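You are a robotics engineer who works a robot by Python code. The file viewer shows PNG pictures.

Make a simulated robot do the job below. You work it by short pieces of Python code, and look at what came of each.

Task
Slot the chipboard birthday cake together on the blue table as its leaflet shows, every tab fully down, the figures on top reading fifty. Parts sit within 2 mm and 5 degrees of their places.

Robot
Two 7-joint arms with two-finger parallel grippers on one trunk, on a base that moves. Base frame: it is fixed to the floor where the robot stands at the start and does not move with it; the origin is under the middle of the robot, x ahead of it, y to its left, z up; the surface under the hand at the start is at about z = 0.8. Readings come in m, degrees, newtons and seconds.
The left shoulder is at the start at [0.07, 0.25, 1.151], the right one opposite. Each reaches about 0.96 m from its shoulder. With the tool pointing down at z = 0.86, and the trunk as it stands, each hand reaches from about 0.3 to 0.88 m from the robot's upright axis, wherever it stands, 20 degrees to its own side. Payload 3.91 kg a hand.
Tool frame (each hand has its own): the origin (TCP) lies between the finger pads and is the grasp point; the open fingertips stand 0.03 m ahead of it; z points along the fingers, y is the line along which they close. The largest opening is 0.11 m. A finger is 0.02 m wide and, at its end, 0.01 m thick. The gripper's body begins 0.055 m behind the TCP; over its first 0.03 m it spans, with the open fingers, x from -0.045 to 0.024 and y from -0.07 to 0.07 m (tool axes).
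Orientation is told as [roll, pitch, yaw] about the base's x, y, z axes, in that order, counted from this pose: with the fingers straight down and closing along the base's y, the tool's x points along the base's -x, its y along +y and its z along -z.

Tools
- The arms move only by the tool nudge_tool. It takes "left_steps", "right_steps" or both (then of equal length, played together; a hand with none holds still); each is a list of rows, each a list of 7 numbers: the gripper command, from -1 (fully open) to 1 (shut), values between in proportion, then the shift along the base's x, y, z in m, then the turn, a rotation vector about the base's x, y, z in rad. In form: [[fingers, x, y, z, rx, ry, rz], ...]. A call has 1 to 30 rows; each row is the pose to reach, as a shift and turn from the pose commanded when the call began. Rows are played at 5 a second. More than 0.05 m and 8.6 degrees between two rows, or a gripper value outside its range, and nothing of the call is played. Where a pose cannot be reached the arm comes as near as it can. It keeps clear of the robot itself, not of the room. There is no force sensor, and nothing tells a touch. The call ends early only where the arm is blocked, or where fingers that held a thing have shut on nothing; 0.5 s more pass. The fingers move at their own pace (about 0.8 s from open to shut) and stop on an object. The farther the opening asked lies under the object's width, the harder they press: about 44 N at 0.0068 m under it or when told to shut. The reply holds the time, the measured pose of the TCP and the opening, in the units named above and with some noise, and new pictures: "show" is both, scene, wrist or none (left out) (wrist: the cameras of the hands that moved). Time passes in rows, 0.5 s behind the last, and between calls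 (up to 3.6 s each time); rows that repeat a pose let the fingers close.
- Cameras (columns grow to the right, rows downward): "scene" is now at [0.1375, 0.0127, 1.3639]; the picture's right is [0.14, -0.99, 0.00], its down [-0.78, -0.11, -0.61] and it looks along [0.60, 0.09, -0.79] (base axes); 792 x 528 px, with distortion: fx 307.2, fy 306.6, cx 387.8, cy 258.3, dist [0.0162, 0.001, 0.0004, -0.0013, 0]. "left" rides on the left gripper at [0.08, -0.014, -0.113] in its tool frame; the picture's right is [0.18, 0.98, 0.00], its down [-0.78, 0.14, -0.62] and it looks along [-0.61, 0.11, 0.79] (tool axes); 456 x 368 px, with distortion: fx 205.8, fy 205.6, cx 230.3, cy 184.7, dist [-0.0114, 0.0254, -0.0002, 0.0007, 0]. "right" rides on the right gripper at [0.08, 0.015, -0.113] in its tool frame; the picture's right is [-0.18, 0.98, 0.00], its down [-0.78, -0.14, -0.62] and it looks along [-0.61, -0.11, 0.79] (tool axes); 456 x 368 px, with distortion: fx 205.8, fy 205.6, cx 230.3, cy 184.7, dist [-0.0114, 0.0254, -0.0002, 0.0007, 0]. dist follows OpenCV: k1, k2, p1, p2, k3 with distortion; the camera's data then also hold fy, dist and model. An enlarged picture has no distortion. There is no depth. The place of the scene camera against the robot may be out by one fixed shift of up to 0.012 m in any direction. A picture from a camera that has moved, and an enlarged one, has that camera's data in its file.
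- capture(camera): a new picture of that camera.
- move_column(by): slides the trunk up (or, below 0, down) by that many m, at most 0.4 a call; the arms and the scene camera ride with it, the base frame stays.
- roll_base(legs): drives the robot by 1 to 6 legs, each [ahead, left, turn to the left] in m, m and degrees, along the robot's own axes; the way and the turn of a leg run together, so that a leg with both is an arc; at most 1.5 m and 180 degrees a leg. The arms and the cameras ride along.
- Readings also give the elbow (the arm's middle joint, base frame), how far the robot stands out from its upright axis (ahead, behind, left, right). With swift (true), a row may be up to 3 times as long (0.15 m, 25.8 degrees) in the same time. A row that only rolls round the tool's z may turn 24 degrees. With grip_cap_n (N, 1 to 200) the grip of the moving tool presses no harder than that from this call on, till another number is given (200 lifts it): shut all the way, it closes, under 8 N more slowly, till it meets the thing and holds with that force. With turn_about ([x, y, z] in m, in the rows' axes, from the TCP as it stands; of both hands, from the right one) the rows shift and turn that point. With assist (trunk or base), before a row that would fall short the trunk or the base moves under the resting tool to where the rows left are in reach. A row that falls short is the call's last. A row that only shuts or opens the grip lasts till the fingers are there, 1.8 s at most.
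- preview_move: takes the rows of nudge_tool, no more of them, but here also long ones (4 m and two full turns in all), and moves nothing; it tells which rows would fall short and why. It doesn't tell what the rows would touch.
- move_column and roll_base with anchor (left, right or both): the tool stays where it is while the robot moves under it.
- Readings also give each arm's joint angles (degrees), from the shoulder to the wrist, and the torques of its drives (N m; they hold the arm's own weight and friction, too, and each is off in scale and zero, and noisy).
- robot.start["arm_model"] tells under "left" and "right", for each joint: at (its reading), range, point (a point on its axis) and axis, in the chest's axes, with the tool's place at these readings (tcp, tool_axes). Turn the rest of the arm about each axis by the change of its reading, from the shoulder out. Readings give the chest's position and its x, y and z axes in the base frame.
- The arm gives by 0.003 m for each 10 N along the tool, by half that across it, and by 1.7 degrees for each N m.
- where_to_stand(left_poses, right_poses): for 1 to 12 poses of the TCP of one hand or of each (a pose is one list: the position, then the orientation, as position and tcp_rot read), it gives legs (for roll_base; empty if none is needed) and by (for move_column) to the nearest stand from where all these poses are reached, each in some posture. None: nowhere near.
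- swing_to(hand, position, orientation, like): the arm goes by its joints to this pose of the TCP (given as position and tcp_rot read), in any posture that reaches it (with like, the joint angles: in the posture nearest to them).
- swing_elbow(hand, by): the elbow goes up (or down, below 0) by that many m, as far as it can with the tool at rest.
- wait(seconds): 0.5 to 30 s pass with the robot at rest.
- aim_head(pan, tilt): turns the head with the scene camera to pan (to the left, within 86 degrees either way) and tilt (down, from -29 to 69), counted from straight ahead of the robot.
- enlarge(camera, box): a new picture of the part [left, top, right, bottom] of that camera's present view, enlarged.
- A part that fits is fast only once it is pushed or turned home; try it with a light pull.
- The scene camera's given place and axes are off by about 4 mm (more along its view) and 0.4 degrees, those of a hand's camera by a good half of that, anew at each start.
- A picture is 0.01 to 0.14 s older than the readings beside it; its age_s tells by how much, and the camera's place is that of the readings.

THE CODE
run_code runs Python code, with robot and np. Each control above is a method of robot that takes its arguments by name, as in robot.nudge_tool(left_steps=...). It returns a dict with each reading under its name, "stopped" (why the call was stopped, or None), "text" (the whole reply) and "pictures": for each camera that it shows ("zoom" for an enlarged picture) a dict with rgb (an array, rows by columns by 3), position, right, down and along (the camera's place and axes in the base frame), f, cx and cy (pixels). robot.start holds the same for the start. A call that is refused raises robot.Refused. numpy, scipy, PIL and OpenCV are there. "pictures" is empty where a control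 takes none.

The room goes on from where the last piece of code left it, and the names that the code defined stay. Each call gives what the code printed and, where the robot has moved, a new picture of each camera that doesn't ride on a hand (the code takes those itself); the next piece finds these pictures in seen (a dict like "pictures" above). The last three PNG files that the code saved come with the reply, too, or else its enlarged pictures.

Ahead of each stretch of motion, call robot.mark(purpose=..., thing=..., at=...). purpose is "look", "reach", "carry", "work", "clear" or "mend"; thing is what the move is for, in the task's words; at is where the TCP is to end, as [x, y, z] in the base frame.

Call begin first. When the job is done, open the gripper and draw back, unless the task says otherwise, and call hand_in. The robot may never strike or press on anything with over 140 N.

Request:
begin()

```text
The code runs in /workdir/runs/start0.
t: 0.0
left_position: [0.5766, 0.3141, 1.1391]
left_tcp_rot: [0.0, 0.1, 0.0]
left_gripper_width: 0.1101
left_joint angles: [93.0, 51.0, -66.4, 97.7, -84.4, 115.2, -131.7]
left_joint torques: [29.97, -0.91, 8.64, -0.33, 0.16, 0.02, 0.07]
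left_elbow: [0.335, 0.5485, 1.174]
right_position: [0.3985, -0.1427, 1.1001]
right_tcp_rot: [0.0, 0.1, 0.0]
right_gripper_width: 0.11
right_joint angles: [85.0, 37.2, -58.3, 128.9, -74.4, 114.6, -86.0]
right_joint torques: [18.24, 1.24, 6.63, -2.31, -0.01, -0.02, 0.04]
right_elbow: [0.3987, -0.4783, 1.1321]
trunk travel left (down, up): [-0.586, 0.354]
robot x, y, heading: [-0.0, 0.0021, -0.2]
stands out: [0.634, 0.29, 0.633, 0.56]
chest position: [0.0047, -0.0003, 1.1504]
chest axes: [[1.0, 0.0, -0.0038], [0.0, 1.0, -0.0005], [0.0038, 0.0005, 1.0]]
head pan, tilt: [8.3, 52.1]
at 0 s; pictures: scene
```

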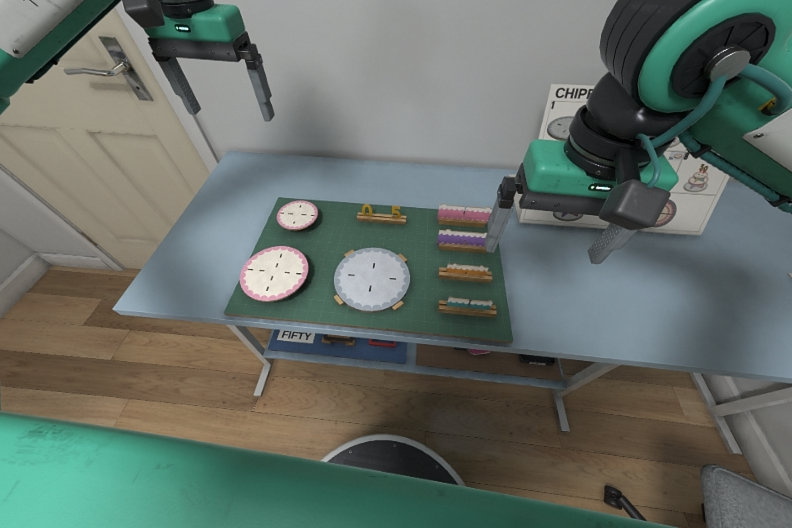

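```python
import json
from PIL import Image
print({k:v for k,v in robot.start.items() if k not in('pictures','text')})
def save(p,n,s=1):
    im=Image.fromarray(p['rgb'])
    if s!=1: im=im.resize((int(im.width*s),int(im.height*s)),Image.LANCZOS)
    im.save(n)
def meta(p): return {k:v for k,v in p.items() if k!='rgb'}
z=robot.enlarge(camera='scene',box=[220,170,520,350])['pictures']['zoom'];save(z,'z0.png');print(meta(z),z['rgb'].shape)
r=robot.capture(camera='right')['pictures']['right'];save(r,'r0.png',2);print(meta(r))
l=robot.capture(camera='left')['pictures']['left'];save(l,'l0.png',2);print(meta(l))
```

```text
{'stopped': None, 't': 0.0, 'left_position': [0.5766, 0.3141, 1.1391], 'left_tcp_rot': [0.0, 0.1, 0.0], 'left_gripper_width': 0.1101, 'left_joint angles': [93.0, 51.0, -66.4, 97.7, -84.4, 115.2, -131.7], 'left_joint torques': [29.97, -0.91, 8.64, -0.33, 0.16, 0.02, 0.07], 'left_elbow': [0.335, 0.5485, 1.174], 'right_position': [0.3985, -0.1427, 1.1001], 'right_tcp_rot': [0.0, 0.1, 0.0], 'right_gripper_width': 0.11, 'right_joint angles': [85.0, 37.2, -58.3, 128.9, -74.4, 114.6, -86.0], 'right_joint torques': [18.24, 1.24, 6.63, -2.31, -0.01, -0.02, 0.04], 'right_elbow': [0.3987, -0.4783, 1.1321], 'trunk travel left (down, up)': [-0.586, 0.354], 'robot x, y, heading': [-0.0, 0.0021, -0.2], 'stands out': [0.634, 0.29, 0.633, 0.56], 'chest position': [0.0047, -0.0003, 1.1504], 'chest axes': [[1.0, 0.0, -0.0038], [0.0, 1.0, -0.0005], [0.0038, 0.0005, 1.0]], 'head pan, tilt': [8.3, 52.1], 'arm_model': {'left': {'at': [92.96, 51.01, -66.42, 97.67, -84.39, 115.24, -131.69], 'range': [[-66.0, 170.0], [-23.0, 147.0], [-147.0, 147.0], [2.0, 144.0], [-164.0, 164.0], [-115.0, 115.0], [-172.0, 172.0]], 'point': [[0.0656, 0.1738, 0.0007], [0.0656, 0.2494, 0.0007], [0.141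, 0.3427, 0.0049], [0.3307, 0.5488, 0.0236], [0.4159, 0.4827, 0.0764], [0.5667, 0.3127, 0.1845], [0.567, 0.3128, 0.1295]], 'axis': [[0.0, -1.0, -0.0005], [-0.0554, -0.0005, 0.9985], [-0.6282, -0.7772, -0.0352], [0.3612, -0.2512, -0.898], [-0.5991, 0.6754, -0.43], [0.7464, 0.6654, 0.0052], [-0.0066, -0.0005, 1.0]], 'slides': [False, False, False, False, False, False, False], 'tcp': [0.5679, 0.3128, -0.0055], 'tool_axes': [[-1.0, -0.0005, -0.0066], [-0.0005, 1.0, 0.0005], [0.0066, 0.0005, -1.0]]}, 'right': {'at': [85.05, 37.17, -58.32, 128.86, -74.42, 114.6, -86.03], 'range': [[-66.0, 170.0], [-23.0, 147.0], [-147.0, 147.0], [2.0, 144.0], [-164.0, 164.0], [-115.0, 115.0], [-172.0, 172.0]], 'point': [[0.0656, -0.175, 0.0005], [0.0656, -0.2506, 0.0005], [0.1609, -0.3231, -0.0075], [0.3944, -0.4787, -0.0163], [0.406, -0.3722, 0.038], [0.3895, -0.144, 0.1427], [0.3898, -0.144, 0.0877]], 'axis': [[0.0, -1.0, -0.0005], [-0.0825, 0.0005, -0.9966], [0.7942, -0.6041, -0.0661], [-0.246, -0.4189, 0.8741], [-0.0656, 0.9069, 0.4162], [-0.9976, -0.0691, -0.0066], [0.0066, 0.0004, -1.0]], 'slides': [False, False, False, False, False, False, False], 'tcp': [0.3907, -0.1439, -0.0473], 'tool_axes': [[-1.0, 0.0001, -0.0066], [0.0001, 1.0, 0.0004], [0.0066, 0.0004, -1.0]]}}}
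{'position': array([0.1375, 0.0127, 1.3639]), 'right': array([ 0.1439, -0.9896,  0.    ]), 'down': array([-0.7831, -0.1139, -0.6113]), 'along': array([ 0.6049,  0.088 , -0.7914]), 'f': 814.8, 'cx': 441.9, 'cy': 257.3, 'age_s': 0.056} (524, 792, 3)
{'position': array([ 0.3172, -0.129 ,  1.213 ]), 'right': array([ 0.1792,  0.9838, -0.001 ]), 'down': array([ 0.7767, -0.1409,  0.614 ]), 'along': array([ 0.6039, -0.1107, -0.7894]), 'f': 205.8, 'cx': 230.3, 'cy': 184.7, 'fy': 205.6, 'dist': array([-0.0114,  0.0254, -0.0002,  0.0007,  0.    ]), 'model': 'radial', 'age_s': 0.022}
{'position': array([0.4949, 0.2988, 1.2527]), 'right': array([-1.793e-01,  9.838e-01,  1.000e-04]), 'down': array([0.7765, 0.1415, 0.6141]), 'along': array([ 0.6041,  0.1102, -0.7892]), 'f': 205.8, 'cx': 230.3, 'cy': 184.7, 'fy': 205.6, 'dist': array([-0.0114,  0.0254, -0.0002,  0.0007,  0.    ]), 'model': 'radial', 'age_s': 0.042}
at 0 s; pictures: z0.png, r0.png, l0.png
```

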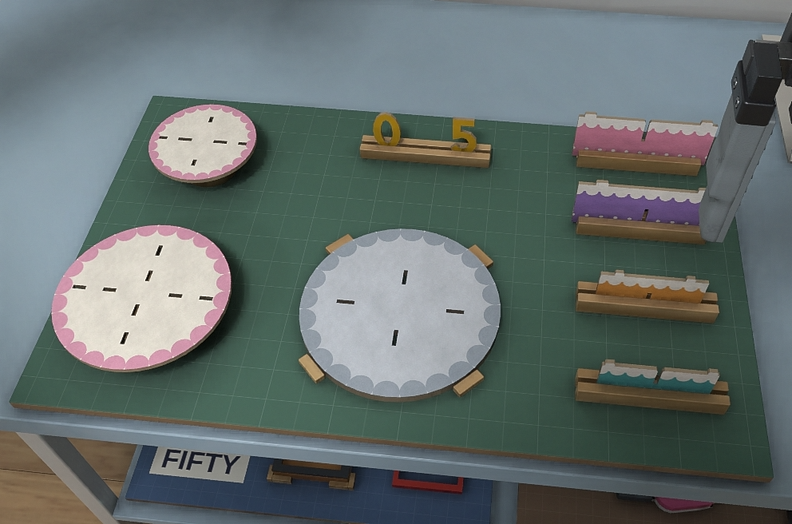

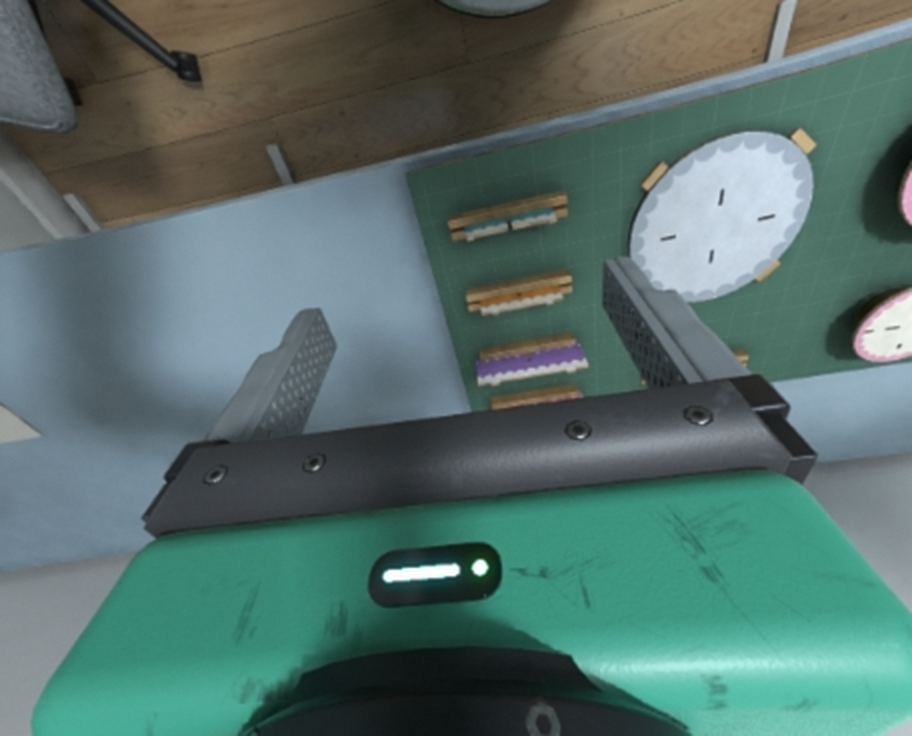

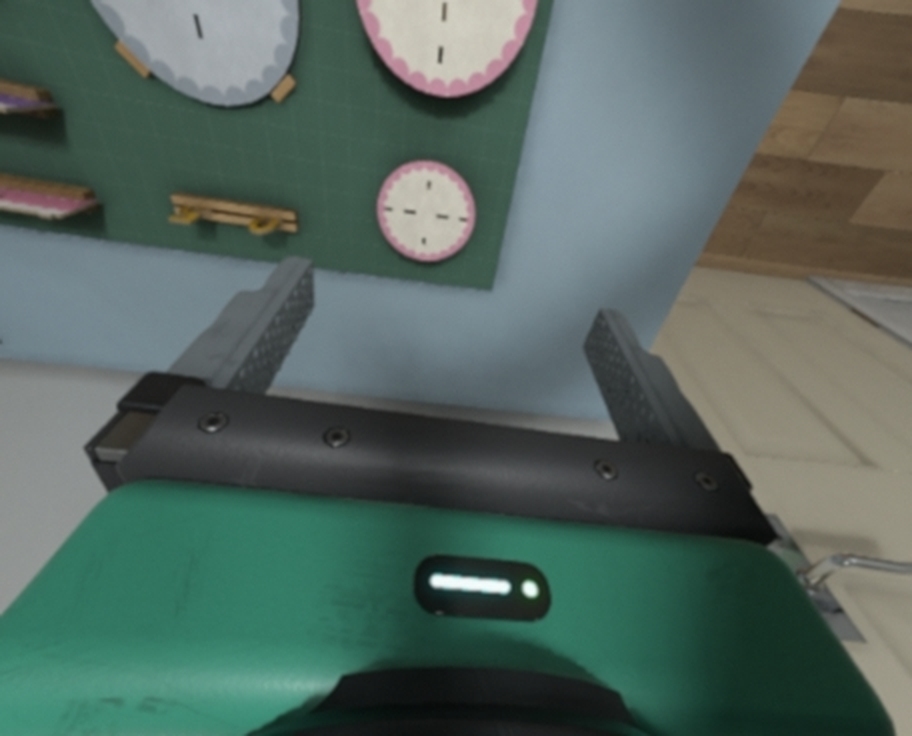

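```python
def zoom(box,n=None,cam='scene'):
    z=robot.enlarge(camera=cam,box=box)['pictures']['zoom']
    if n: save(z,n)
    return z
Z={}
Z['base']=zoom([310,235,442,323],'a.png')
Z['big']=zoom([215,230,347,318],'b.png')
Z['small']=zoom([260,185,350,245],'c.png')
for k in Z: print(k,meta(Z[k]),Z[k]['rgb'].shape)
```

```text
base {'position': array([0.1375, 0.0127, 1.3639]), 'right': array([ 0.1439, -0.9896,  0.    ]), 'down': array([-0.7831, -0.1139, -0.6113]), 'along': array([ 0.6049,  0.088 , -0.7914]), 'f': 1826.3, 'cx': 465.5, 'cy': 138.6, 'age_s': 0.056} (524, 792, 3)
big {'position': array([0.1375, 0.0127, 1.3639]), 'right': array([ 0.1439, -0.9896,  0.    ]), 'down': array([-0.7831, -0.1139, -0.6113]), 'along': array([ 0.6049,  0.088 , -0.7914]), 'f': 1828.0, 'cx': 1027.4, 'cy': 168.4, 'age_s': 0.056} (524, 792, 3)
small {'position': array([0.1375, 0.0127, 1.3639]), 'right': array([ 0.1439, -0.9896,  0.    ]), 'down': array([-0.7831, -0.1139, -0.6113]), 'along': array([ 0.6049,  0.088 , -0.7914]), 'f': 2679.9, 'cx': 1115.3, 'cy': 639.6, 'age_s': 0.056} (524, 792, 3)
at 0 s; pictures: a.png, b.png, c.png
```

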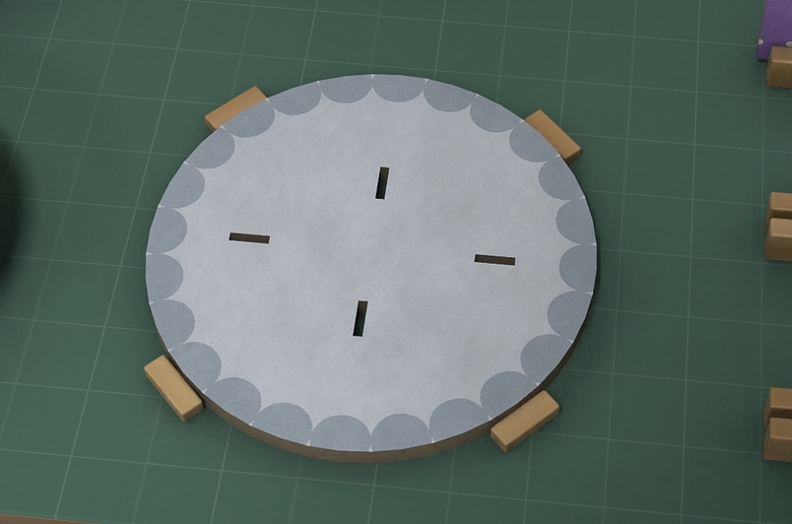

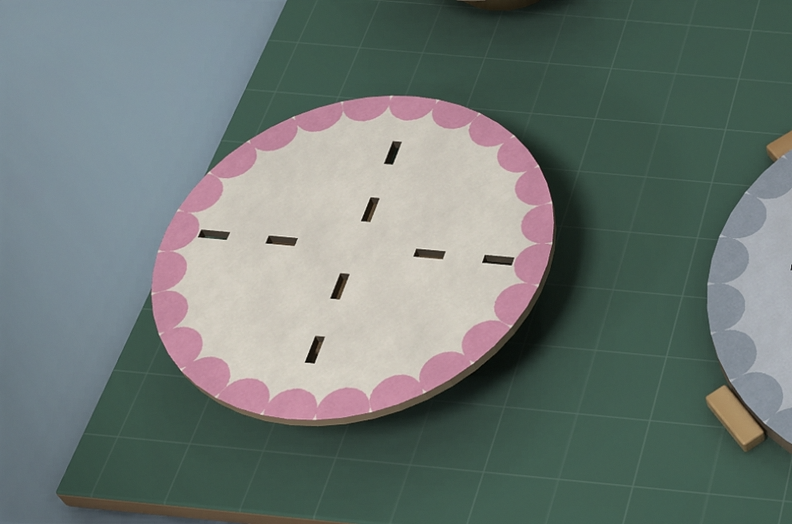

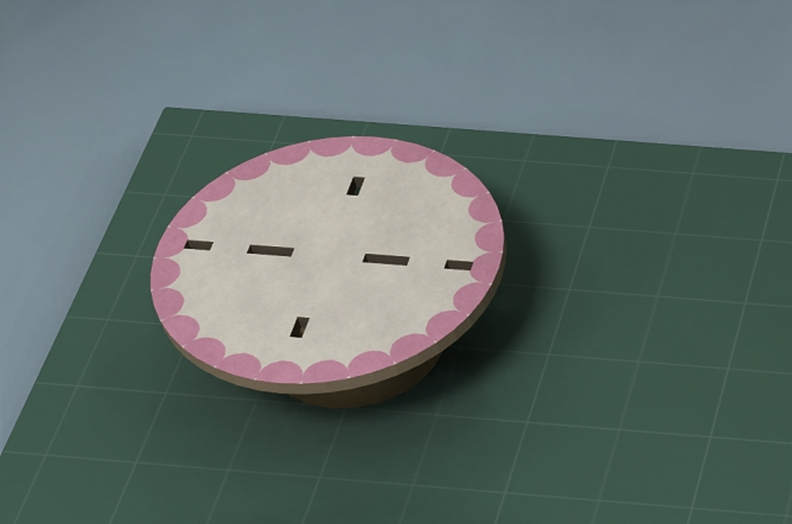

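```python
Z['walls1']=zoom([420,195,510,255],'a.png')
Z['walls2']=zoom([420,260,510,320],'b.png')
Z['figs']=zoom([345,190,420,240],'c.png')
```

```text
at 0 s; pictures: a.png, b.png, c.png
```

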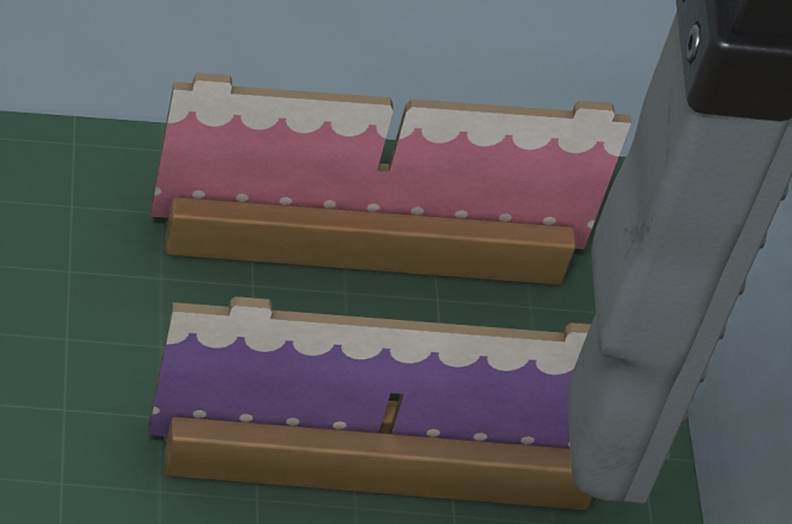

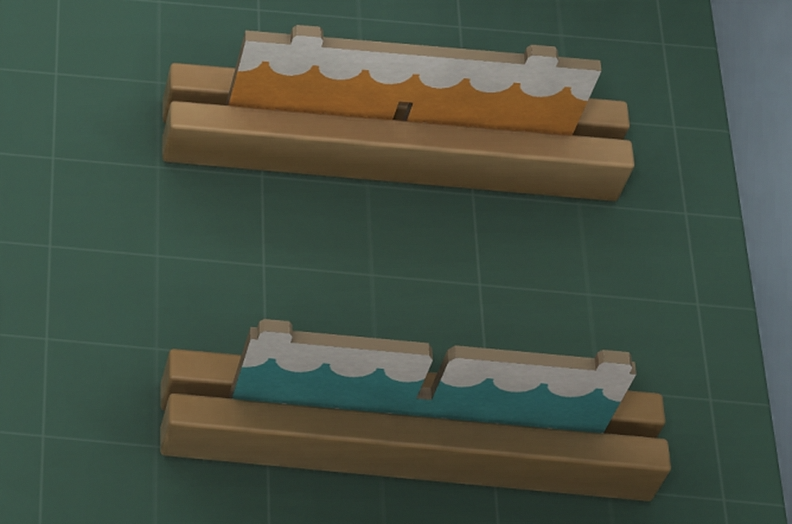

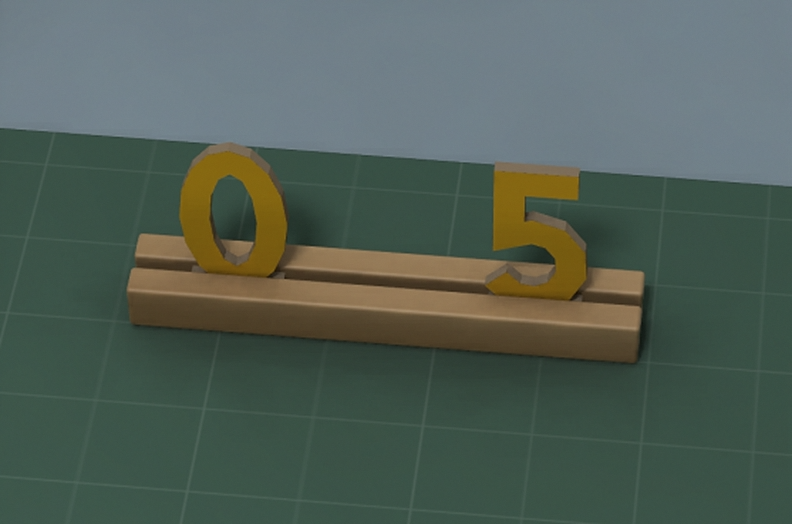

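```python
Z['leaf']=zoom([500,70,760,245],'a.png')
```

```text
at 0 s; pictures: a.png
```

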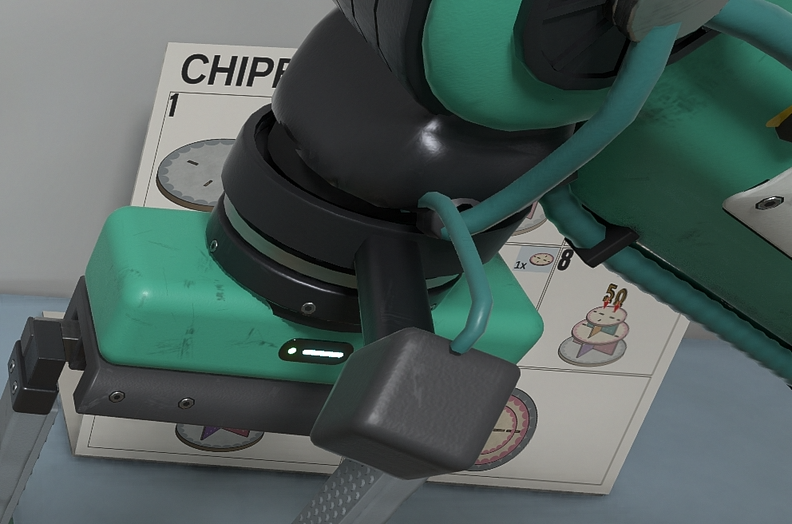

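```python
import cv2
from scipy.spatial.transform import Rotation as Rot
from scipy.optimize import least_squares
np.set_printoptions(precision=4,suppress=True,linewidth=160)
def ray(p,uv):
    uv=np.array(uv,float).reshape(-1,2)
    fx=p['f'];fy=p.get('fy',fx)
    if 'dist' in p and p['dist'] is not None:
        K=np.array([[fx,0,p['cx']],[0,fy,p['cy']],[0,0,1]])
        n=cv2.undistortPoints(uv.reshape(-1,1,2),K,np.array(p['dist'],float)).reshape(-1,2)
    else:
        n=np.stack([(uv[:,0]-p['cx'])/fx,(uv[:,1]-p['cy'])/fy],1)
    d=n[:,:1]*np.array(p['right'])+n[:,1:]*np.array(p['down'])+np.array(p['along'])
    return np.array(p['position'],float),d/np.linalg.norm(d,axis=1,keepdims=True)
def onz(p,uv,z):
    o,d=ray(p,uv); return np.squeeze(o+d*((z-o[2])/d[:,2:3]))
def onplane(p,uv,P0,n):
    o,d=ray(p,uv); n=np.array(n,float); return np.squeeze(o+d*(((np.array(P0)-o)@n)/(d@n))[:,None])
def proj(p,X):
    X=np.array(X,float).reshape(-1,3)-np.array(p['position'])
    R=np.array([p['right'],p['down'],p['along']]);c=X@R.T
    x=c[:,0]/c[:,2];y=c[:,1]/c[:,2]
    if 'dist' in p and p['dist'] is not None:
        k1,k2,p1,p2,k3=p['dist'];r2=x*x+y*y;g=1+k1*r2+k2*r2**2+k3*r2**3
        x,y=x*g+2*p1*x*y+p2*(r2+2*x*x),y*g+p1*(r2+2*y*y)+2*p2*x*y
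    return np.squeeze(np.stack([p['f']*x+p['cx'],p.get('fy',p['f'])*y+p['cy']],1))
def tri(obs):
    A=np.zeros((3,3));b=np.zeros(3);L=[]
    for p,uv in obs:
        o,d=ray(p,uv);d=d[0];M=np.eye(3)-np.outer(d,d);A+=M;b+=M@o;L.append((o,M))
    X=np.linalg.solve(A,b);return X,[float(np.linalg.norm(M@(X-o))) for o,M in L]
r0,l0=r,l
print('base slots')
for uz,ur in [((383,183),(711,256)),((360,318),(722,197)),((249,238),(766,217)),((495,260),(668,238))]:
    print(tri([(Z['base'],uz),(r0,(ur[0]/2-.25,ur[1]/2-.25))]), onz(Z['base'],uz,0.81))
print(tri([(Z['base'],(383,183)),(l0,(198/2-.25,26/2-.25))]))
print('small')
for uz,ul in [((355,186),(423,241)),((299,327),(429,185)),((270,250),(442,216)),((386,259),(410,212))]:
    print(tri([(Z['small'],uz),(l0,(ul[0]/2-.25,ul[1]/2-.25))]))
print('big')
for uz,ul in [((393,152),(440,54)),((370,209),(444,12))]:
    print(tri([(Z['big'],uz),(l0,(ul[0]/2-.25,ul[1]/2-.25))]))
S0=robot.start['pictures']['scene']
print(onz(S0,[(520,222),(702,236),(112,311),(228,152),(225,314),(511,341)],0.8))
print(onz(Z['walls1'],[(167,254),(563,283),(165,476),(588,510)],0.805))
print(onz(Z['walls2'],[(164,161),(618,200),(161,455),(654,501)],0.805))
print(onz(Z['figs'],[(131,323),(637,362)],0.805))
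```

```text
base slots
(array([0.5376, 0.1013, 0.7986]), [0.005388156198431654, 0.00538815619843156]) [0.5355 0.102  0.81  ]
(array([0.4757, 0.0986, 0.8012]), [0.004968796671920322, 0.004968796671920368]) [0.4756 0.0999 0.81  ]
(array([0.5052, 0.1463, 0.7987]), [0.00540162867685281, 0.005401628676852921]) [0.5037 0.1464 0.81  ]
(array([0.5084, 0.0539, 0.7999]), [0.005098636769037405, 0.005098636769037295]) [0.5071 0.0556 0.81  ]
(array([0.5194, 0.0974, 0.8339]), [0.00118452050371345, 0.001184520503713399])
small
(array([0.6404, 0.2905, 0.8693]), [0.0022375030994633512, 0.0022375030994632172])
(array([0.5906, 0.2896, 0.8661]), [0.0024789692893620657, 0.0024789692893621555])
(array([0.6142, 0.3049, 0.8687]), [0.002494482933040574, 0.0024944829330404844])
(array([0.6169, 0.2751, 0.8667]), [0.0019279289067262772, 0.0019279289067261494])
big
(array([0.4984, 0.2862, 0.8623]), [0.003354558811950513, 0.0033545588119503742])
(array([0.4747, 0.2858, 0.8607]), [0.003653525646676985, 0.0036535256466771154])
[[ 0.7329 -0.2412  0.8   ]
 [ 0.7461 -0.6681  0.8   ]
 [ 0.3554  0.6065  0.8   ]
 [ 0.9143  0.6317  0.8   ]
 [ 0.3801  0.3805  0.8   ]
 [ 0.4042 -0.1871  0.8   ]]
[[ 0.6909 -0.0363  0.805 ]
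 [ 0.6956 -0.1487  0.805 ]
 [ 0.6077 -0.0393  0.805 ]
 [ 0.6122 -0.1515  0.805 ]]
[[ 0.5254 -0.0427  0.805 ]
 [ 0.53   -0.1547  0.805 ]
 [ 0.4429 -0.0457  0.805 ]
 [ 0.4474 -0.1581  0.805 ]]
[[0.6727 0.169  0.805 ]
 [0.6774 0.046  0.805 ]]
at 0 s; pictures: none, as the robot has not moved
```

```python
import time
SZ={'scene':(792,528),'left':(456,368),'right':(456,368)}
def mosaic(cam,box,k=6):
    W,H=SZ[cam];tw,th=int(W/k),int(H/k)
    x0,y0,x1,y1=[int(round(v)) for v in box];x0=max(0,x0);y0=max(0,y0);x1=min(W,x1);y1=min(H,y1)
    nx=max(1,int(np.ceil((x1-x0-4)/(tw-4))));ny=max(1,int(np.ceil((y1-y0-4)/(th-4))))
    xs=np.linspace(x0,x1-tw,nx).round().astype(int) if nx>1 else [min(max(0,(x0+x1-tw)//2),W-tw)]
    ys=np.linspace(y0,y1-th,ny).round().astype(int) if ny>1 else [min(max(0,(y0+y1-th)//2),H-th)]
    T=[robot.enlarge(camera=cam,box=[int(x),int(y),int(x+tw),int(y+th)])['pictures']['zoom'] for y in ys for x in xs]
    f=float(np.mean([t['f'] for t in T]))
    lo=np.min([[(0-t['cx'])/t['f'],(0-t['cy'])/t['f']] for t in T],0)
    hi=np.max([[(t['rgb'].shape[1]-1-t['cx'])/t['f'],(t['rgb'].shape[0]-1-t['cy'])/t['f']] for t in T],0)
    cx,cy=-lo*f;w,h=((hi-lo)*f+1).astype(int)
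    acc=np.zeros((h,w,3),np.float32);wt=np.zeros((h,w),np.float32)
    for t in T:
        s=f/t['f'];M=np.array([[s,0,cx-s*t['cx']],[0,s,cy-s*t['cy']]])
        hh,ww=t['rgb'].shape[:2]
        m=np.minimum.outer(np.minimum(np.arange(hh),np.arange(hh)[::-1]),np.minimum(np.arange(ww),np.arange(ww)[::-1])).astype(np.float32).clip(0,15)+1e-3
        mm=cv2.warpAffine(m,M,(int(w),int(h)));acc+=cv2.warpAffine(t['rgb'].astype(np.float32),M,(int(w),int(h)),flags=cv2.INTER_CUBIC,borderMode=cv2.BORDER_REPLICATE)*mm[...,None];wt+=mm
    p={k2:np.mean([t[k2] for t in T],0) for k2 in('position','right','down','along')}
    p.update(f=f,cx=float(cx),cy=float(cy),rgb=(acc/np.maximum(wt,1e-9)[...,None]).clip(0,255).astype(np.uint8),cam=cam,spread=np.std([t['position'] for t in T],0),n=len(T))
    return p
t0=time.time();MS0=mosaic('scene',[215,185,525,350]);print(time.time()-t0,meta(MS0),MS0['rgb'].shape)
t0=time.time();MR0=mosaic('right',[130,10,456,225],4);print(time.time()-t0,meta(MR0),MR0['rgb'].shape)
t0=time.time();ML0=mosaic('left',[0,0,340,200],4);print(time.time()-t0,meta(ML0),ML0['rgb'].shape)
save(MS0,'a.png');save(MR0,'b.png');save(ML0,'c.png')
```

```text
8.147462368011475 {'position': array([0.1375, 0.0127, 1.3639]), 'right': array([ 0.1439, -0.9896,  0.    ]), 'down': array([-0.7831, -0.1139, -0.6113]), 'along': array([ 0.6049,  0.088 , -0.7914]), 'f': 1826.8666666666668, 'cx': 1026.7630269876006, 'cy': 436.54163469618913, 'cam': 'scene', 'spread': array([0., 0., 0.]), 'n': 6} (982, 1846, 3)
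5.492434978485107 {'position': array([ 0.3172, -0.129 ,  1.213 ]), 'right': array([ 0.1792,  0.9838, -0.001 ]), 'down': array([ 0.7767, -0.1409,  0.614 ]), 'along': array([ 0.6039, -0.1107, -0.7894]), 'f': 825.8888888888889, 'cx': 403.441644006115, 'cy': 702.3773965009059, 'cam': 'right', 'spread': array([0., 0., 0.]), 'n': 9} (867, 1296, 3)
6.720919847488403 {'position': array([0.4949, 0.2988, 1.2527]), 'right': array([-0.1793,  0.9838,  0.0001]), 'down': array([0.7765, 0.1415, 0.6141]), 'along': array([ 0.6041,  0.1102, -0.7892]), 'f': 825.4749999999999, 'cx': 907.0070821273516, 'cy': 740.8984667802384, 'cam': 'left', 'spread': array([0., 0., 0.]), 'n': 12} (805, 1347, 3)
at 0 s; pictures: a.png, b.png, c.png
```

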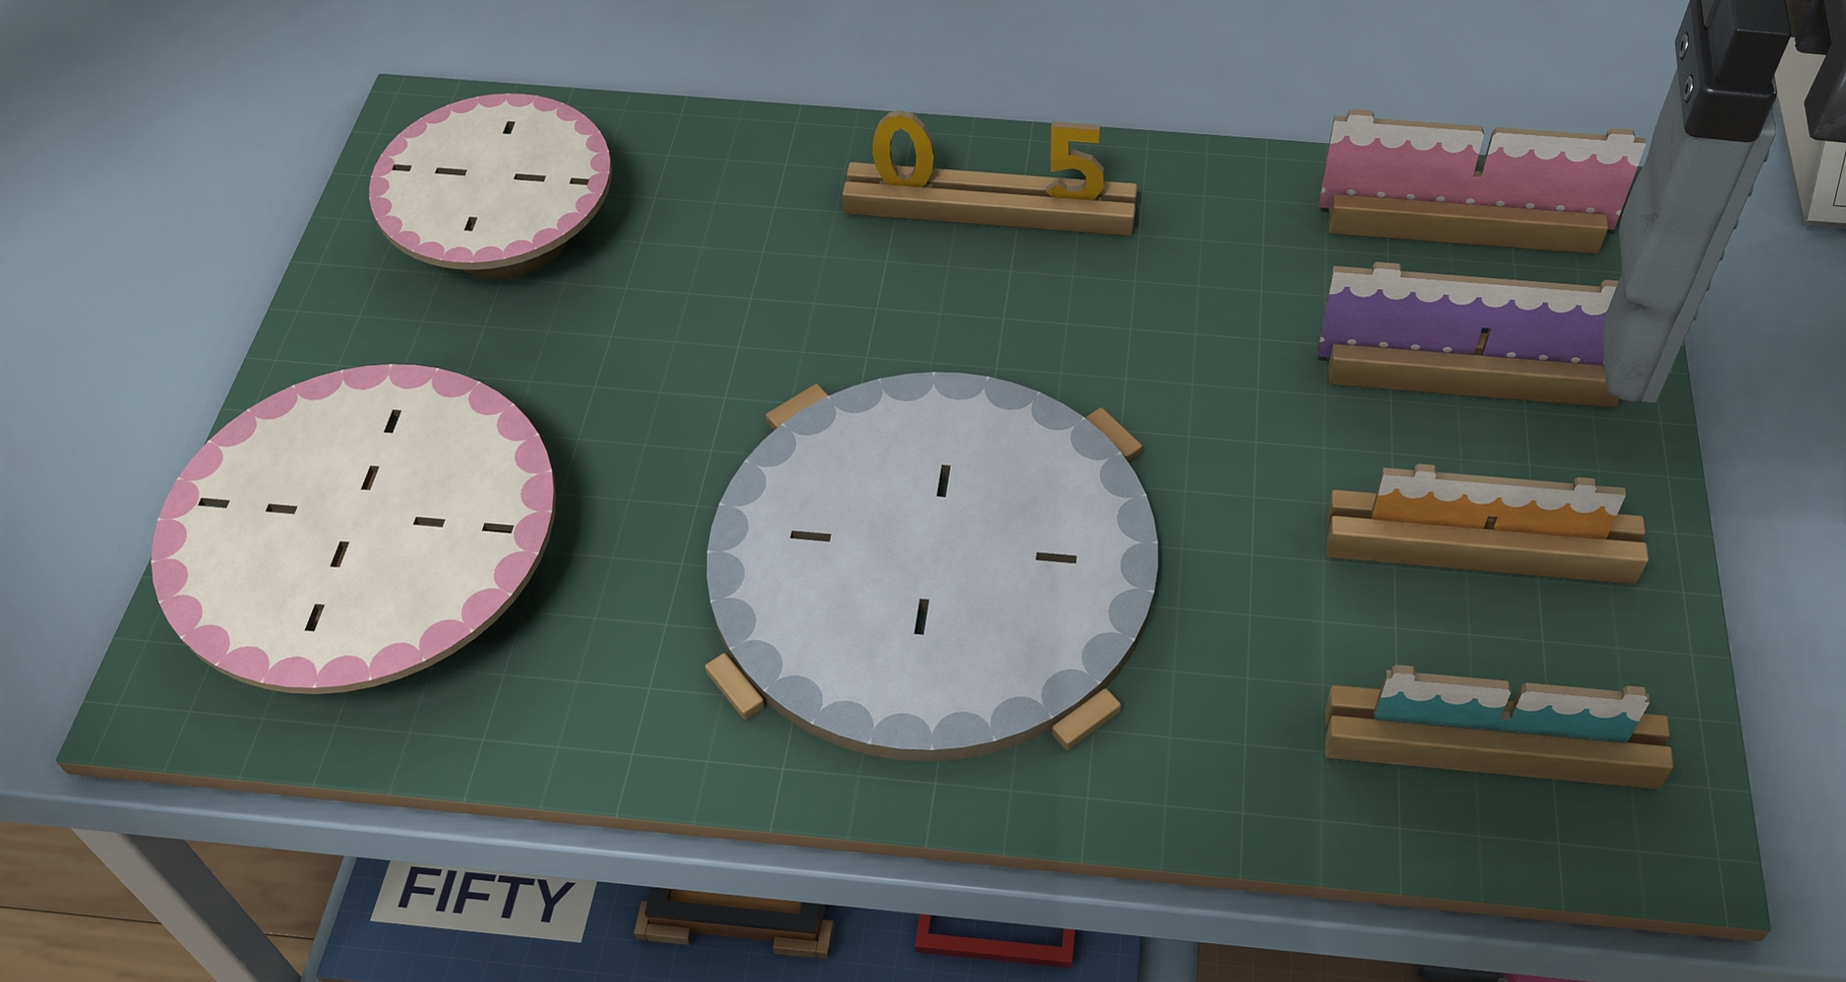

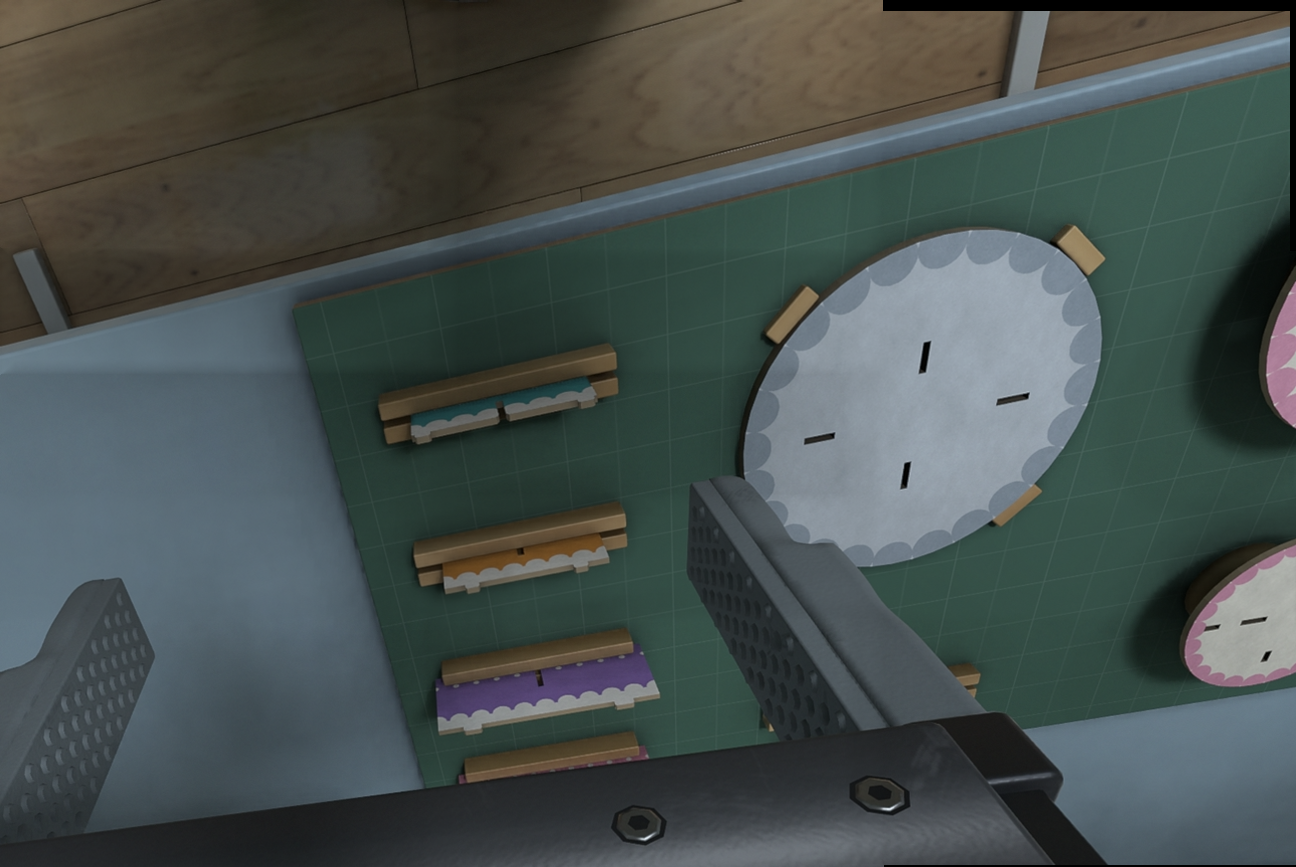

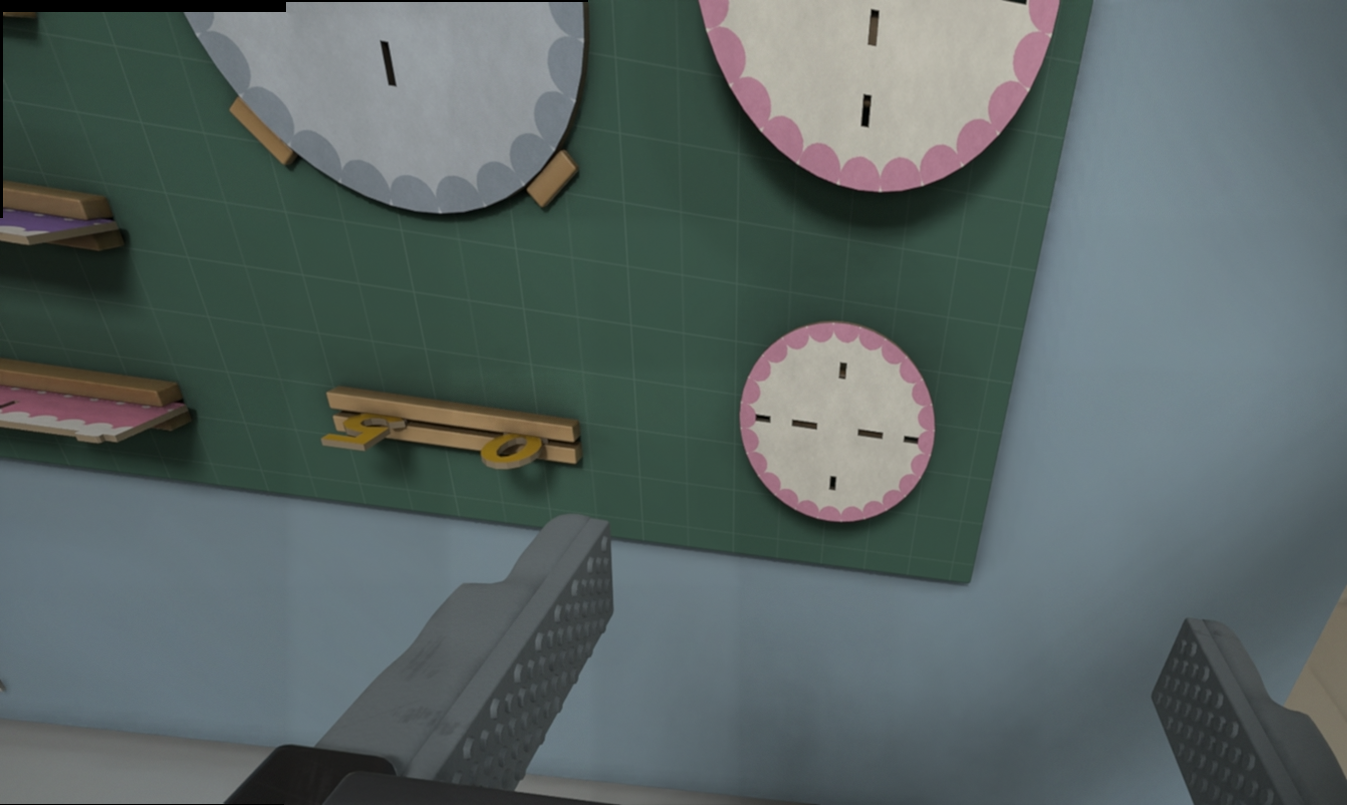

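```python
cor=onz(MS0,[(57,762),(1770,931),(380,73)],0.80)
print(cor,np.linalg.norm(cor[0]-cor[1]),np.linalg.norm(cor[0]-cor[2]),np.degrees(np.arctan2(*(cor[2]-cor[0])[[1,0]])),np.degrees(np.arctan2(*(cor[0]-cor[1])[[1,0]])))
def sample(p,X,img=None):
    sh=X.shape[:-1];uv=proj(p,X.reshape(-1,3)).reshape(*sh,2).astype(np.float32)
    return cv2.remap(p['rgb'] if img is None else img,uv[...,0],uv[...,1],cv2.INTER_LINEAR)
def rect(p,O,eu,ev,ur,vr,res):
    u=np.arange(ur[0],ur[1],res);v=np.arange(vr[0],vr[1],res)
    X=np.array(O)+u[None,:,None]*np.array(eu)+v[:,None,None]*np.array(ev)
    return sample(p,X)
C=(cor[1]+cor[2])/2;a=np.radians(2.3);ex=np.array([np.cos(a),np.sin(a),0]);ey=np.array([-np.sin(a),np.cos(a),0])
im=rect(MS0,C,-ey,-ex,(-.3,.3),(-.2,.2),0.0004)
g=im.astype(np.float32)[...,0];hp=cv2.GaussianBlur(g,(0,0),1)-cv2.GaussianBlur(g,(0,0),4)
Image.fromarray((hp*20+128).clip(0,255).astype(np.uint8)).save('a.png');print(C)
```

```text
[[ 0.3811  0.3841  0.8   ]
 [ 0.4036 -0.1909  0.8   ]
 [ 0.7351  0.4009  0.8   ]] 0.5754465979106134 0.35435419964196957 2.703613442446226 92.23346626424062
[0.5693 0.105  0.8   ]
at 0 s; pictures: a.png
```

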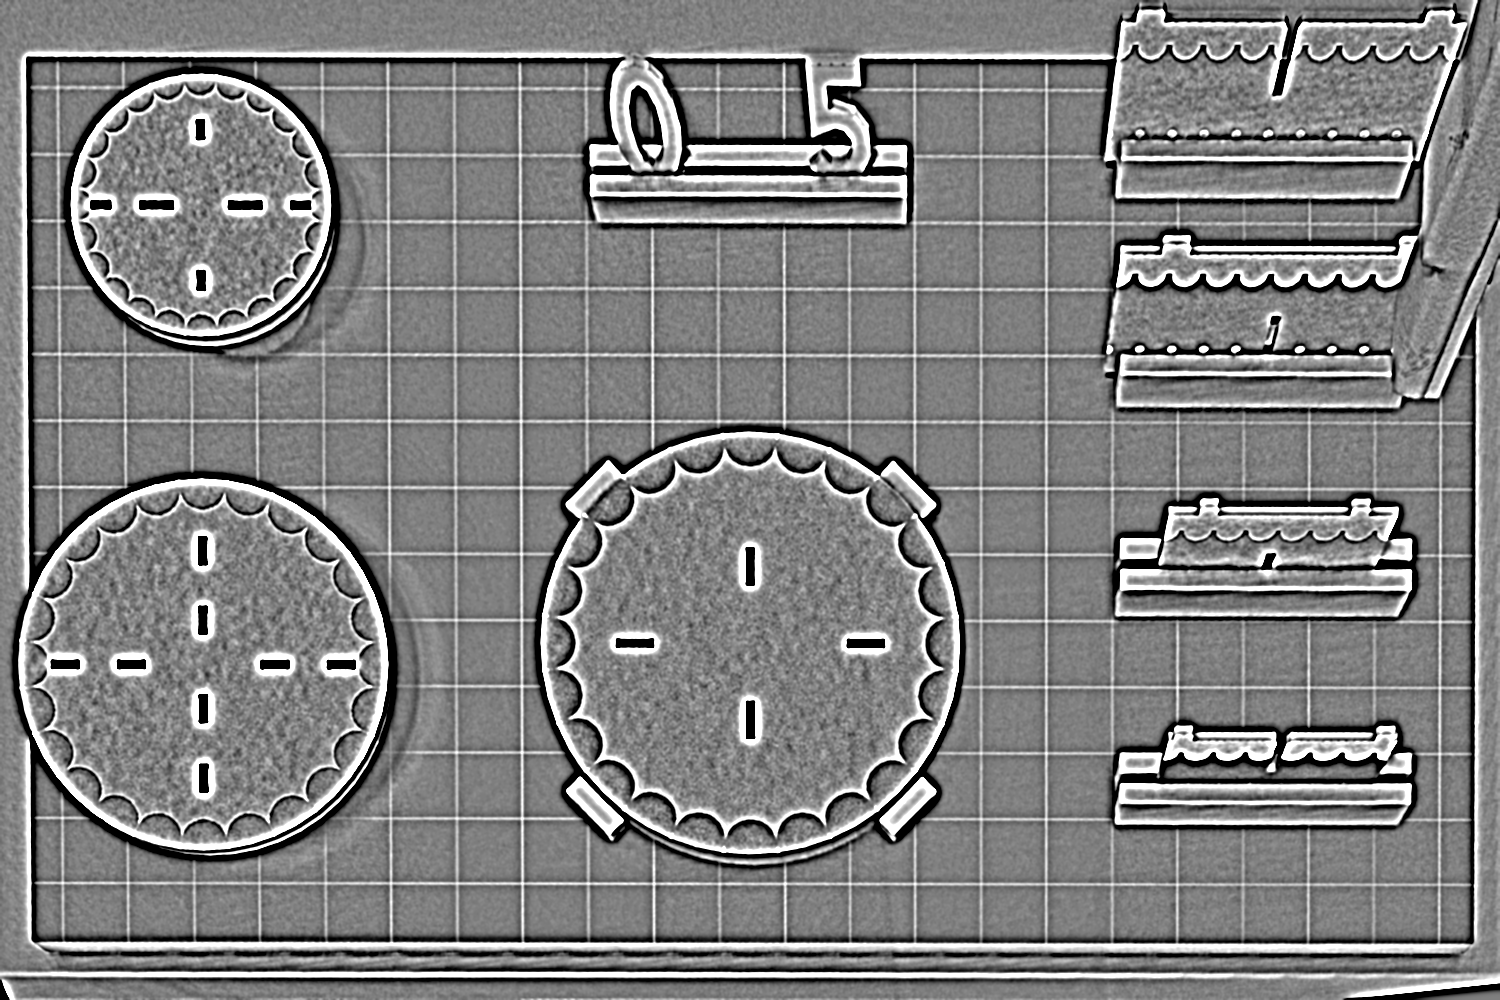

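```python
def Tm(R,t):
    T=np.eye(4);T[:3,:3]=R;T[:3,3]=t;return T
def Tv(v): return Tm(Rot.from_rotvec(v[3:6]).as_matrix(),v[:3])
def vT(T): return np.r_[T[:3,3],Rot.from_matrix(T[:3,:3]).as_rotvec()]
inv=np.linalg.inv
def ap(T,X): return np.array(X)@T[:3,:3].T+T[:3,3]
def camT(p): return Tm(Rot.from_matrix(np.array([p['right'],p['down'],p['along']]).T).as_matrix(),p['position'])
def withT(p,T):
    q=dict(p);q.update(position=T[:3,3].copy(),right=T[:3,0].copy(),down=T[:3,1].copy(),along=T[:3,2].copy());return q
def Rz(d): return Rot.from_euler('z',d,degrees=True).as_matrix()
def Ry(d): return Rot.from_euler('y',d,degrees=True).as_matrix()
def Rx(d): return Rot.from_euler('x',d,degrees=True).as_matrix()
def show(T): 
    v=vT(T);return np.r_[v[:3]*1000,np.degrees(v[3:])].round(2)
G=dict(px=0.0264,py=0.0264,ox=0.2)
def greenmask(rgb):
    f=cv2.GaussianBlur(rgb.astype(np.float32),(0,0),1.0)+1
    r_,g_,b_=f[...,0],f[...,1],f[...,2]
    return ((g_>1.15*r_)&(g_>1.06*b_)&(g_<1.45*b_)&(g_>22)&(g_<2.1*r_)).astype(np.float32)
def gridpts(p,T,half=0.004,thr=0.012):
    q=withT(p,T);gm=cv2.erode(greenmask(p['rgb']),np.ones((5,5)));lum=np.log(p['rgb'].astype(np.float32).sum(2)+5)
    out=[];res=0.0001;s=np.arange(-half-0.0015,half+0.0015+1e-9,res);tl=np.linspace(-0.004,0.004,33)
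    from scipy.ndimage import gaussian_filter1d as gf
    for ax in (0,1):
        for i in (range(-6,7) if ax==0 else range(-11,11)):
            for j in (np.arange(-11.25,10.5,.5) if ax==0 else np.arange(-6.75,6.5,.5)):
                if ax==0: c=np.array([(i+G['ox'])*G['px'],(j+.5)*G['py'],0]);n=np.array([1.,0,0]);t=np.array([0,1.,0])
                else: c=np.array([(j+G['ox'])*G['px'],(i+.5)*G['py'],0]);n=np.array([0,1.,0]);t=np.array([1.,0,0])
                if (c-q['position'])@q['along']<0.03: continue
                u=proj(q,c)
                if not(0<u[0]<lum.shape[1] and 0<u[1]<lum.shape[0]): continue
                X=c+s[:,None,None]*n+tl[None,:,None]*t
                if sample(q,X,gm).min()<0.99: continue
                pr=sample(q,X,lum).mean(1);d=gf(pr,4)-gf(pr,12);d[:15]=0;d[-15:]=0;k=int(d.argmax())
                if d[k]<thr or k<=15 or k>=len(s)-16: continue
                o=s[k]+res*0.5*(d[k-1]-d[k+1])/(d[k-1]-2*d[k]+d[k+1])
                u=proj(q,c+o*n);out.append([ax,i,(u[0]-p['cx'])/p['f'],(u[1]-p['cy'])/p['f']])
    return np.array(out)
def gridres(T,pts,px=None,py=None):
    px=px or G['px'];py=py or G['py']
    d=np.c_[pts[:,2:4],np.ones(len(pts))]@T[:3,:3].T;X=T[:3,3]+d*(-T[2,3]/d[:,2:3])
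    return np.where(pts[:,0]==0,X[:,0]-(pts[:,1]+G['ox'])*px,X[:,1]-(pts[:,1]+.5)*py)*1000
def fitgrid(p,T,halfs=(0.009,0.003,0.001),verbose=True):
    for h in halfs:
        pts=gridpts(p,T,h)
        s=least_squares(lambda v:gridres(T@Tv(v),pts),np.zeros(6),loss='soft_l1',f_scale=0.3 if h>0.002 else 0.05,x_scale=1e-3);T=T@Tv(s.x)
    e=gridres(T,pts);sd=1.48*np.median(abs(e));pts=pts[abs(e)<4*sd]
    if verbose: print(p.get('cam'),'n',len(pts),'sd mm %.3f'%sd,'pose sd',(np.sqrt(np.diag(inv(s.jac.T@s.jac)))*sd*1000).round(2))
    p['Tmat']=T;p['gp']=pts;return T
TM=Tm(Rz(2.3),C)
fitgrid(MS0,inv(TM)@camT(MS0));print(show(camT(MS0)@inv(MS0['Tmat'])))
print(onz(withT(MS0,MS0['Tmat']),[(57,762),(1770,931),(380,73)],0))
print(onz(MR0,(295,308),.8),onz(ML0,(969,582),.8))
for M in (MR0,ML0):
    fitgrid(M,inv(Tm(Rz(2.3),C+[0,-0.008,0]))@camT(M));print(show(camT(M)@inv(M['Tmat'])))
print(onz(withT(MR0,MR0['Tmat']),(295,308),0),onz(withT(ML0,ML0['Tmat']),(969,582),0))
```

```text
scene n 533 sd mm 0.100 pose sd [0.12 0.12 0.06 0.16 0.15 0.05]
[571.08 105.07 797.27   0.16  -0.62   2.31]
[[-0.1767  0.289   0.    ]
 [-0.1768 -0.291   0.    ]
 [ 0.1759  0.289   0.    ]]
[ 0.3971 -0.1949  0.8   ] [0.715 0.377 0.8  ]
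right n 398 sd mm 0.074 pose sd [0.05 0.06 0.05 0.12 0.11 0.04]
[564.29  99.48 790.96  -0.26   0.13   2.03]
left n 371 sd mm 0.061 pose sd [0.07 0.11 0.06 0.23 0.14 0.07]
[580.97  83.53 792.53   0.03   0.3    2.19]
[-0.1761 -0.2895  0.    ] [ 0.1491  0.2894 -0.    ]
at 0 s; pictures: none, as the robot has not moved
```

```python
ML0['Tmat'][0,3]+=G['px']
for M in (MS0,MR0,ML0): M['Tmat'][:3,3]*=0.025/G['px']
G.update(px=.025,py=.025)
for M in (MS0,MR0,ML0):
    fitgrid(M,M['Tmat'],(0.001,));print(show(camT(M)@inv(M['Tmat'])))
    T=M['Tmat'];pts=M['gp']
    s=least_squares(lambda v:gridres(T@Tv(v[:6]),pts,px=.025*(1+v[6])),np.zeros(7),loss='soft_l1',f_scale=.05,x_scale=1e-3)
    print(' px free',s.x[6],1.48*np.median(abs(s.fun)))
    def fn(v):
        q=pts.copy();q[:,2]*=1+v[6];q[:,3]*=1+v[7];return gridres(T@Tv(v[:6]),q)
    s=least_squares(fn,np.zeros(8),loss='soft_l1',f_scale=.05,x_scale=1e-3)
    print(' f free',s.x[6:],1.48*np.median(abs(s.fun)))
Z['rf']=mosaic('scene',[470,130,700,275]);save(Z['rf'],'a.png')
Z['lf']=mosaic('scene',[140,10,290,130]);save(Z['lf'],'b.png')
rr=robot.capture(camera='right');print({k:v for k,v in rr.items() if k!='pictures'})
```

```text
scene n 530 sd mm 0.095 pose sd [0.11 0.11 0.05 0.16 0.15 0.05]
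[548.09 100.18 827.31   0.16  -0.62   2.31]
 px free 5.932634756422335e-07 0.09483622296366685
 f free [-0.1614 -0.2694] 0.09338063631428764
right n 390 sd mm 0.069 pose sd [0.05 0.06 0.05 0.11 0.11 0.04]
[551.18  87.36 813.35  -0.26   0.13   2.03]
 px free 0.00011806020387049734 0.0592689032131416
 f free [0.0703 0.1109] 0.05734620125142309
left n 366 sd mm 0.058 pose sd [0.07 0.1  0.05 0.23 0.14 0.07]
[551.42  93.99 817.06   0.03   0.3    2.19]
 px free 0.0010188396425262402 0.047326705281480336
 f free [1.7848 2.4552] 0.042074028313905595
{'stopped': None, 'text': 'taken', 'taken': ''}
at 0 s; pictures: a.png, b.png
```

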